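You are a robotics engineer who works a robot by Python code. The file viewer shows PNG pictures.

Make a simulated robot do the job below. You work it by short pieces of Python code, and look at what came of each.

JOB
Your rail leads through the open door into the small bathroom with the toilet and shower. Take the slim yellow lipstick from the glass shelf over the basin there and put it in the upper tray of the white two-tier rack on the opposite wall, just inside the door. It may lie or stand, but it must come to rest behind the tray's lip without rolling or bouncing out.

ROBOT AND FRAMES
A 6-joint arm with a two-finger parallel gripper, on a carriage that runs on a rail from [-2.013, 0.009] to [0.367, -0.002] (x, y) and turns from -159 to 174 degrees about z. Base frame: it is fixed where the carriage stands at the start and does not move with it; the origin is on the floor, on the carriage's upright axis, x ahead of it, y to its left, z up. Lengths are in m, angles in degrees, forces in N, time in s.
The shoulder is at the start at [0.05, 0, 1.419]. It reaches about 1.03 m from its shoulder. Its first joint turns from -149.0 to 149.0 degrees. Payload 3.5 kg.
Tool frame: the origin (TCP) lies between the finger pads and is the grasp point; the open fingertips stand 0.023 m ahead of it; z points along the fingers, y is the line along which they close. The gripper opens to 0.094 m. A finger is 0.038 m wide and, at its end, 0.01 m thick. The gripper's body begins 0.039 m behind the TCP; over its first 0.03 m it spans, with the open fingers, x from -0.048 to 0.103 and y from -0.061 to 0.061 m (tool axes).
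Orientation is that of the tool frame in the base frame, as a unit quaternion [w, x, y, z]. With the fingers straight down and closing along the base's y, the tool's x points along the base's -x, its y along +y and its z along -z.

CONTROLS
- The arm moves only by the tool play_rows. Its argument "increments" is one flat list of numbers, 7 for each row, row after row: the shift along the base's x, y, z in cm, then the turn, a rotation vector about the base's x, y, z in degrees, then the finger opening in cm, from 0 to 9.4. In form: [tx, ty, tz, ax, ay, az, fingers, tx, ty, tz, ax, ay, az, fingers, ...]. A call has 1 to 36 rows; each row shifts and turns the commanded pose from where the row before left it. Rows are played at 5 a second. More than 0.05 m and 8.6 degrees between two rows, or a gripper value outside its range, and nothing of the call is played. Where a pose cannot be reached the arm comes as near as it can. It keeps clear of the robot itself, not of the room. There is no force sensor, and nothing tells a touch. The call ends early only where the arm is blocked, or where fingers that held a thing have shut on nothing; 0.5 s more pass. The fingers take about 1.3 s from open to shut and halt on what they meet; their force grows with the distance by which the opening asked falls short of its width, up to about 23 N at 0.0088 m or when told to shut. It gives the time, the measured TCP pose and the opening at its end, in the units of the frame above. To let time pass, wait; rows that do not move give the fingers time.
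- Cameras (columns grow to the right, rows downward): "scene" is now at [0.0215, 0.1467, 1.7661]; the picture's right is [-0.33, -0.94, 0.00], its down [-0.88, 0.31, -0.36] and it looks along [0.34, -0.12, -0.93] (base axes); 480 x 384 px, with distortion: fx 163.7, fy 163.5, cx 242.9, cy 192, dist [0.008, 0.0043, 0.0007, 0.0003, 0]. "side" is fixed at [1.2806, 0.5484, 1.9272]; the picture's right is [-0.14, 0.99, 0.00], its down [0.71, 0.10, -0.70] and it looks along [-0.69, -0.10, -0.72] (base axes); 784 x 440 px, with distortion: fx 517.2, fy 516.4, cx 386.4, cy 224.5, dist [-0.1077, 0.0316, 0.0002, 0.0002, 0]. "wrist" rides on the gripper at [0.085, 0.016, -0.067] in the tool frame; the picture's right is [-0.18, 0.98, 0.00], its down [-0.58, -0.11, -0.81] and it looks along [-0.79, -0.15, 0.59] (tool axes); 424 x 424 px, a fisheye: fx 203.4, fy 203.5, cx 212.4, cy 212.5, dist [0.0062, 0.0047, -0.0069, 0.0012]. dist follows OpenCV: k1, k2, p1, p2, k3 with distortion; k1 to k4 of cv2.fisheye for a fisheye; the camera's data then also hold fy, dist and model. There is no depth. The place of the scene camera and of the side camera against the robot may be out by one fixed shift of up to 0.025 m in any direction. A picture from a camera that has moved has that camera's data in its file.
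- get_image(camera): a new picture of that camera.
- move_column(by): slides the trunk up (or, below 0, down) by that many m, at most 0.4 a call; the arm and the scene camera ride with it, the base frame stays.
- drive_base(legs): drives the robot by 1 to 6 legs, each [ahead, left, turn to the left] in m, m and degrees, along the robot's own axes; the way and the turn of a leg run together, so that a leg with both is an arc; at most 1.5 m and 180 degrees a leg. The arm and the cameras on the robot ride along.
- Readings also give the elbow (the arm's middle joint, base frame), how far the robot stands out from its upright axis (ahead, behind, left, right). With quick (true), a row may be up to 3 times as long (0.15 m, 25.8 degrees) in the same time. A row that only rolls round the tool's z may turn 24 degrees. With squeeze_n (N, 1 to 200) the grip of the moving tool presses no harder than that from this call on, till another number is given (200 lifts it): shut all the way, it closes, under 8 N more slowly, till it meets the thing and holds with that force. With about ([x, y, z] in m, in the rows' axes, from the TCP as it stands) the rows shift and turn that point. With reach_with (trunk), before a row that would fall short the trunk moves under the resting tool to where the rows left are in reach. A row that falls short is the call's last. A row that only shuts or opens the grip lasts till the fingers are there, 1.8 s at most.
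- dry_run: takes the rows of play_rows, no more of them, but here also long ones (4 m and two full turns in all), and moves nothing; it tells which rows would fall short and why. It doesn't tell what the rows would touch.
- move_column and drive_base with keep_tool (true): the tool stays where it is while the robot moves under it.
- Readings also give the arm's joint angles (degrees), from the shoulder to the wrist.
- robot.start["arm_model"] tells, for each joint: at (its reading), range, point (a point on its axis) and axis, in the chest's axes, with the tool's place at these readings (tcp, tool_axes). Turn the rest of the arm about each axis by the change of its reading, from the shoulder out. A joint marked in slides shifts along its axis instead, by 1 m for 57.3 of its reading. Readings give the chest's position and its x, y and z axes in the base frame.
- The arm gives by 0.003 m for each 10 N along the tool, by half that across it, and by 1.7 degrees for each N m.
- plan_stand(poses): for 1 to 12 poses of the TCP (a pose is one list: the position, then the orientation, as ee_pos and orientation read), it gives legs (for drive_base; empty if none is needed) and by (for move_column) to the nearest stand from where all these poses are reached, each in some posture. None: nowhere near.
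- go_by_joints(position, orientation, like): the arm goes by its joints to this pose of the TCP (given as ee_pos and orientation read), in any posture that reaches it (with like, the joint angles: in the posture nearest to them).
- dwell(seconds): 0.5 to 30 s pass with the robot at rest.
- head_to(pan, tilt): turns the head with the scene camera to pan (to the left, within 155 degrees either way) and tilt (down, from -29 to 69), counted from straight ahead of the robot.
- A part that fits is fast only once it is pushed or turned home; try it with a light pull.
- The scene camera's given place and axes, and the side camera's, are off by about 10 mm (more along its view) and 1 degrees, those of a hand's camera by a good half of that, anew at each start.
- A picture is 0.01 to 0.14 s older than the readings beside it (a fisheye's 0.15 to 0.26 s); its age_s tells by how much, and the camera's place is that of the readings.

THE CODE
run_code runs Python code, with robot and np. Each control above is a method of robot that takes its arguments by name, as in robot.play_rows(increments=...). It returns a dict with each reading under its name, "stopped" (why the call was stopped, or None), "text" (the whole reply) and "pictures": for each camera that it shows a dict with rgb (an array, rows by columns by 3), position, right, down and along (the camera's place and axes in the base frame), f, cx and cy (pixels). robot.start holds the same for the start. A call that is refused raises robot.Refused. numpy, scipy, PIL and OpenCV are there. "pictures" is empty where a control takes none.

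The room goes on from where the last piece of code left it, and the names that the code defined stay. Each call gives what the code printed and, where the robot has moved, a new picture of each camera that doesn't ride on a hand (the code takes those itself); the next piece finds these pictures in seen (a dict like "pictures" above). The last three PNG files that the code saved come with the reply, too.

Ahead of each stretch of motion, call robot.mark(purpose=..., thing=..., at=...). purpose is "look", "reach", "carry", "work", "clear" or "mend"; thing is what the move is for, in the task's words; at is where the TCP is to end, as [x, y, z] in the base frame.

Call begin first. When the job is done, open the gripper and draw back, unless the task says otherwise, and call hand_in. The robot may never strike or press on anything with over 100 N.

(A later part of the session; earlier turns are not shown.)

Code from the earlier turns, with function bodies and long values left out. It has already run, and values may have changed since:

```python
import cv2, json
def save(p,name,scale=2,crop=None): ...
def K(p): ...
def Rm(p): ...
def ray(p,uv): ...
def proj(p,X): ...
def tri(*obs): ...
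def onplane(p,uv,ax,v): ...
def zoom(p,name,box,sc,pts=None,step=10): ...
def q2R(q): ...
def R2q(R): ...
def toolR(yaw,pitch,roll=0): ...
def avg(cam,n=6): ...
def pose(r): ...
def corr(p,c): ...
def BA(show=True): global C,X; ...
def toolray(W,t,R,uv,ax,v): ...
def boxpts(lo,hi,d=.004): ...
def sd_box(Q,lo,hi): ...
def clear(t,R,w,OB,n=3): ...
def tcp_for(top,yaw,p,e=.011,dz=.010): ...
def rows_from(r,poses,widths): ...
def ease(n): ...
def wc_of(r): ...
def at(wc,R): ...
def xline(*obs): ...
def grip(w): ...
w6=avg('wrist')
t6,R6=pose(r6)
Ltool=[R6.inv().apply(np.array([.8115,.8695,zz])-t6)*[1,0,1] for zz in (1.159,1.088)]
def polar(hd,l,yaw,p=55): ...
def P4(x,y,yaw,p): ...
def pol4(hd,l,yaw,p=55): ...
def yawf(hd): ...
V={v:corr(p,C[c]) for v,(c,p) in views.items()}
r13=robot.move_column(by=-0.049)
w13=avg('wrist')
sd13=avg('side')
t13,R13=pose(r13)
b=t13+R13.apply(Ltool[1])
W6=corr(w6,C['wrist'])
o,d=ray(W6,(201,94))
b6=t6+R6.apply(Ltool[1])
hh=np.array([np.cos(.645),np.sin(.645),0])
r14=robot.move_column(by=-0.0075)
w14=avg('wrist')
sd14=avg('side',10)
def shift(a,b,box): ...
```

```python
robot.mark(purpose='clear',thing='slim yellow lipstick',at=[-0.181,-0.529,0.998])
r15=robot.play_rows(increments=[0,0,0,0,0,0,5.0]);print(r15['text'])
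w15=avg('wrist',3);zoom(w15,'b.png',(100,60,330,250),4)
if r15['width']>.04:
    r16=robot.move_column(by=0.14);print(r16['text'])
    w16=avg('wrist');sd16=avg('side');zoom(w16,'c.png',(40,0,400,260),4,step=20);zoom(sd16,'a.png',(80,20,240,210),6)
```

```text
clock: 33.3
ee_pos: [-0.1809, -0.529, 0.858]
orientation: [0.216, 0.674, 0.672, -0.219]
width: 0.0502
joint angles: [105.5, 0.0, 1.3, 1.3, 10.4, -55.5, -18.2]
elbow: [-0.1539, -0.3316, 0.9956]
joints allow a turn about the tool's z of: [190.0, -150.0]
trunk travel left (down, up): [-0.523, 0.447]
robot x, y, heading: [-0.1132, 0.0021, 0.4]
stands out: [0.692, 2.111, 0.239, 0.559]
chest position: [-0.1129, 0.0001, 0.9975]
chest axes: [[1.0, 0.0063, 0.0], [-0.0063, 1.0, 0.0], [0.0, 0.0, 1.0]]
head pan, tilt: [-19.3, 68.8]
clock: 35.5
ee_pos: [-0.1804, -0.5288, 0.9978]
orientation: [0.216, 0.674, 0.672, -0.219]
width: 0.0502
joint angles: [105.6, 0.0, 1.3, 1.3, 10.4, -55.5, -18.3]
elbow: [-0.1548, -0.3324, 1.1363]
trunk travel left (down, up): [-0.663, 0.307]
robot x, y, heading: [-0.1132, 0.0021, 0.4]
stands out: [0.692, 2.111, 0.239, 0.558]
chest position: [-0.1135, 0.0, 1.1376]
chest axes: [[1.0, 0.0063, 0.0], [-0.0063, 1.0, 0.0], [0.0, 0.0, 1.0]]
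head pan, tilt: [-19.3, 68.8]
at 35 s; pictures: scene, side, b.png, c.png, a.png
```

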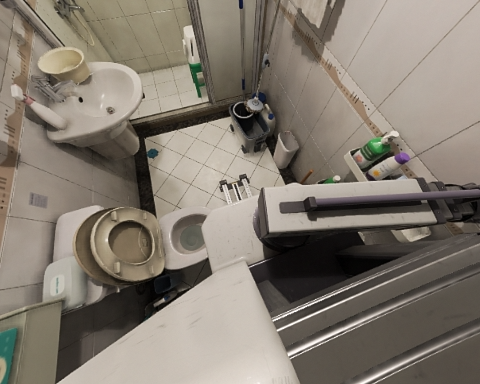

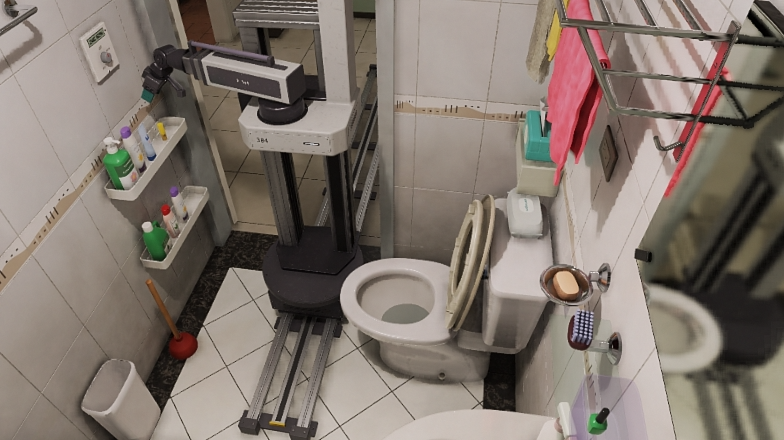

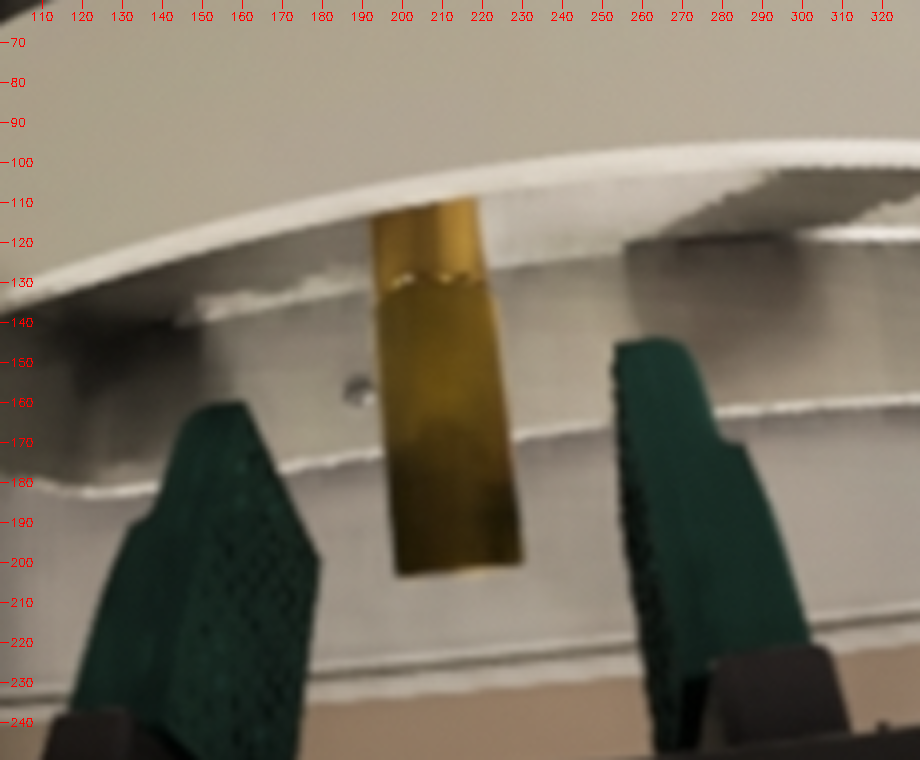

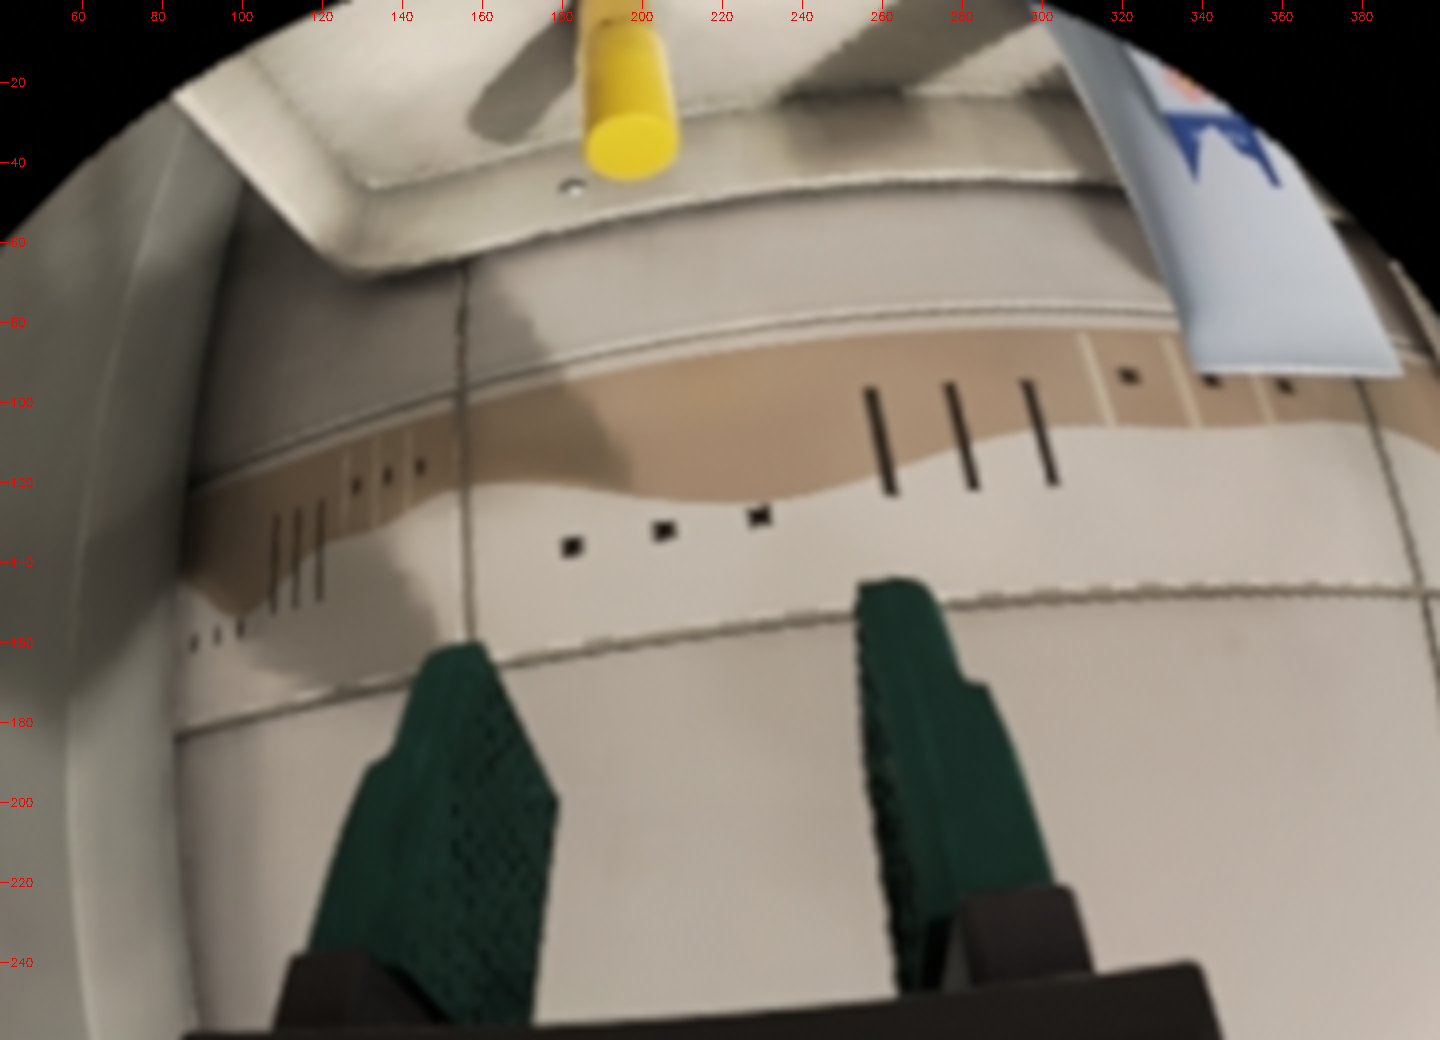

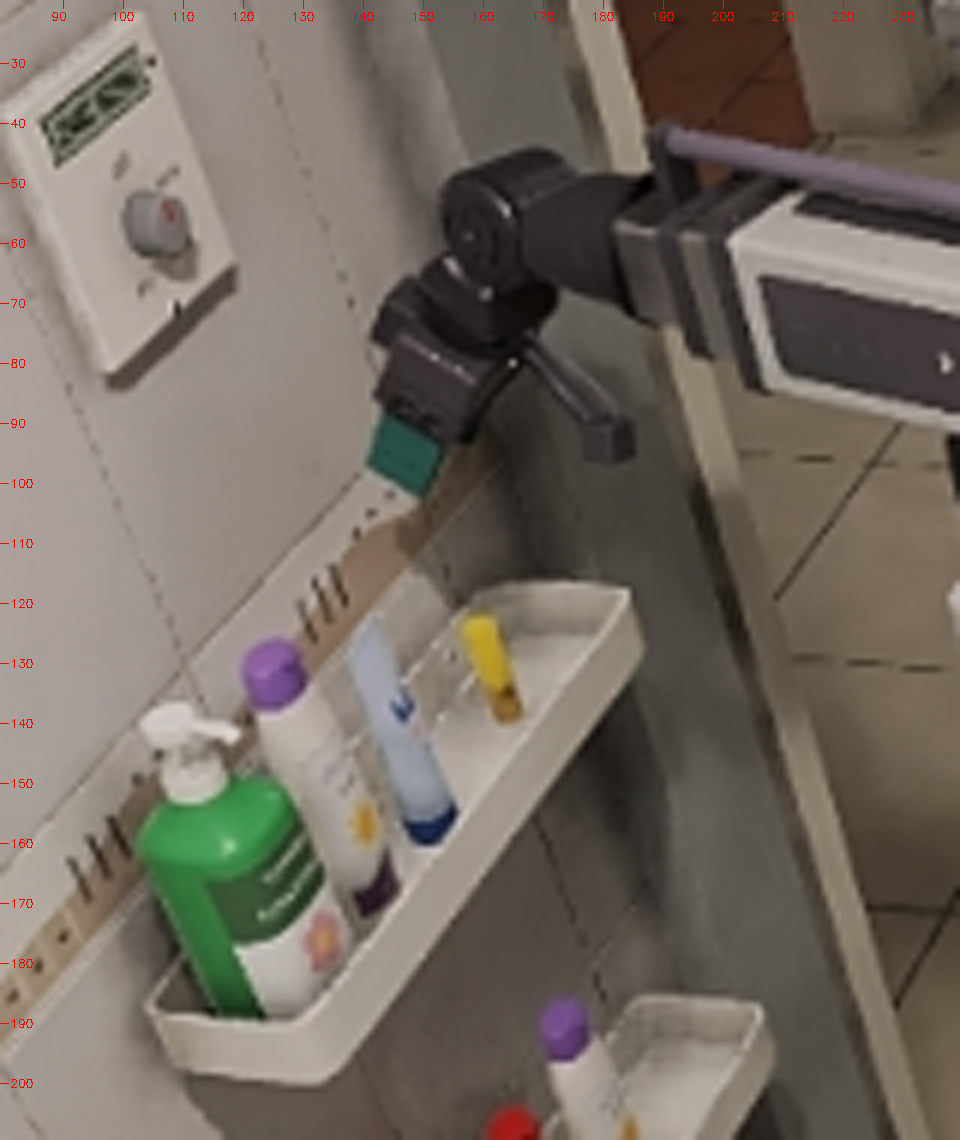

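Request:
hand_in()

```text
Handed in.
```

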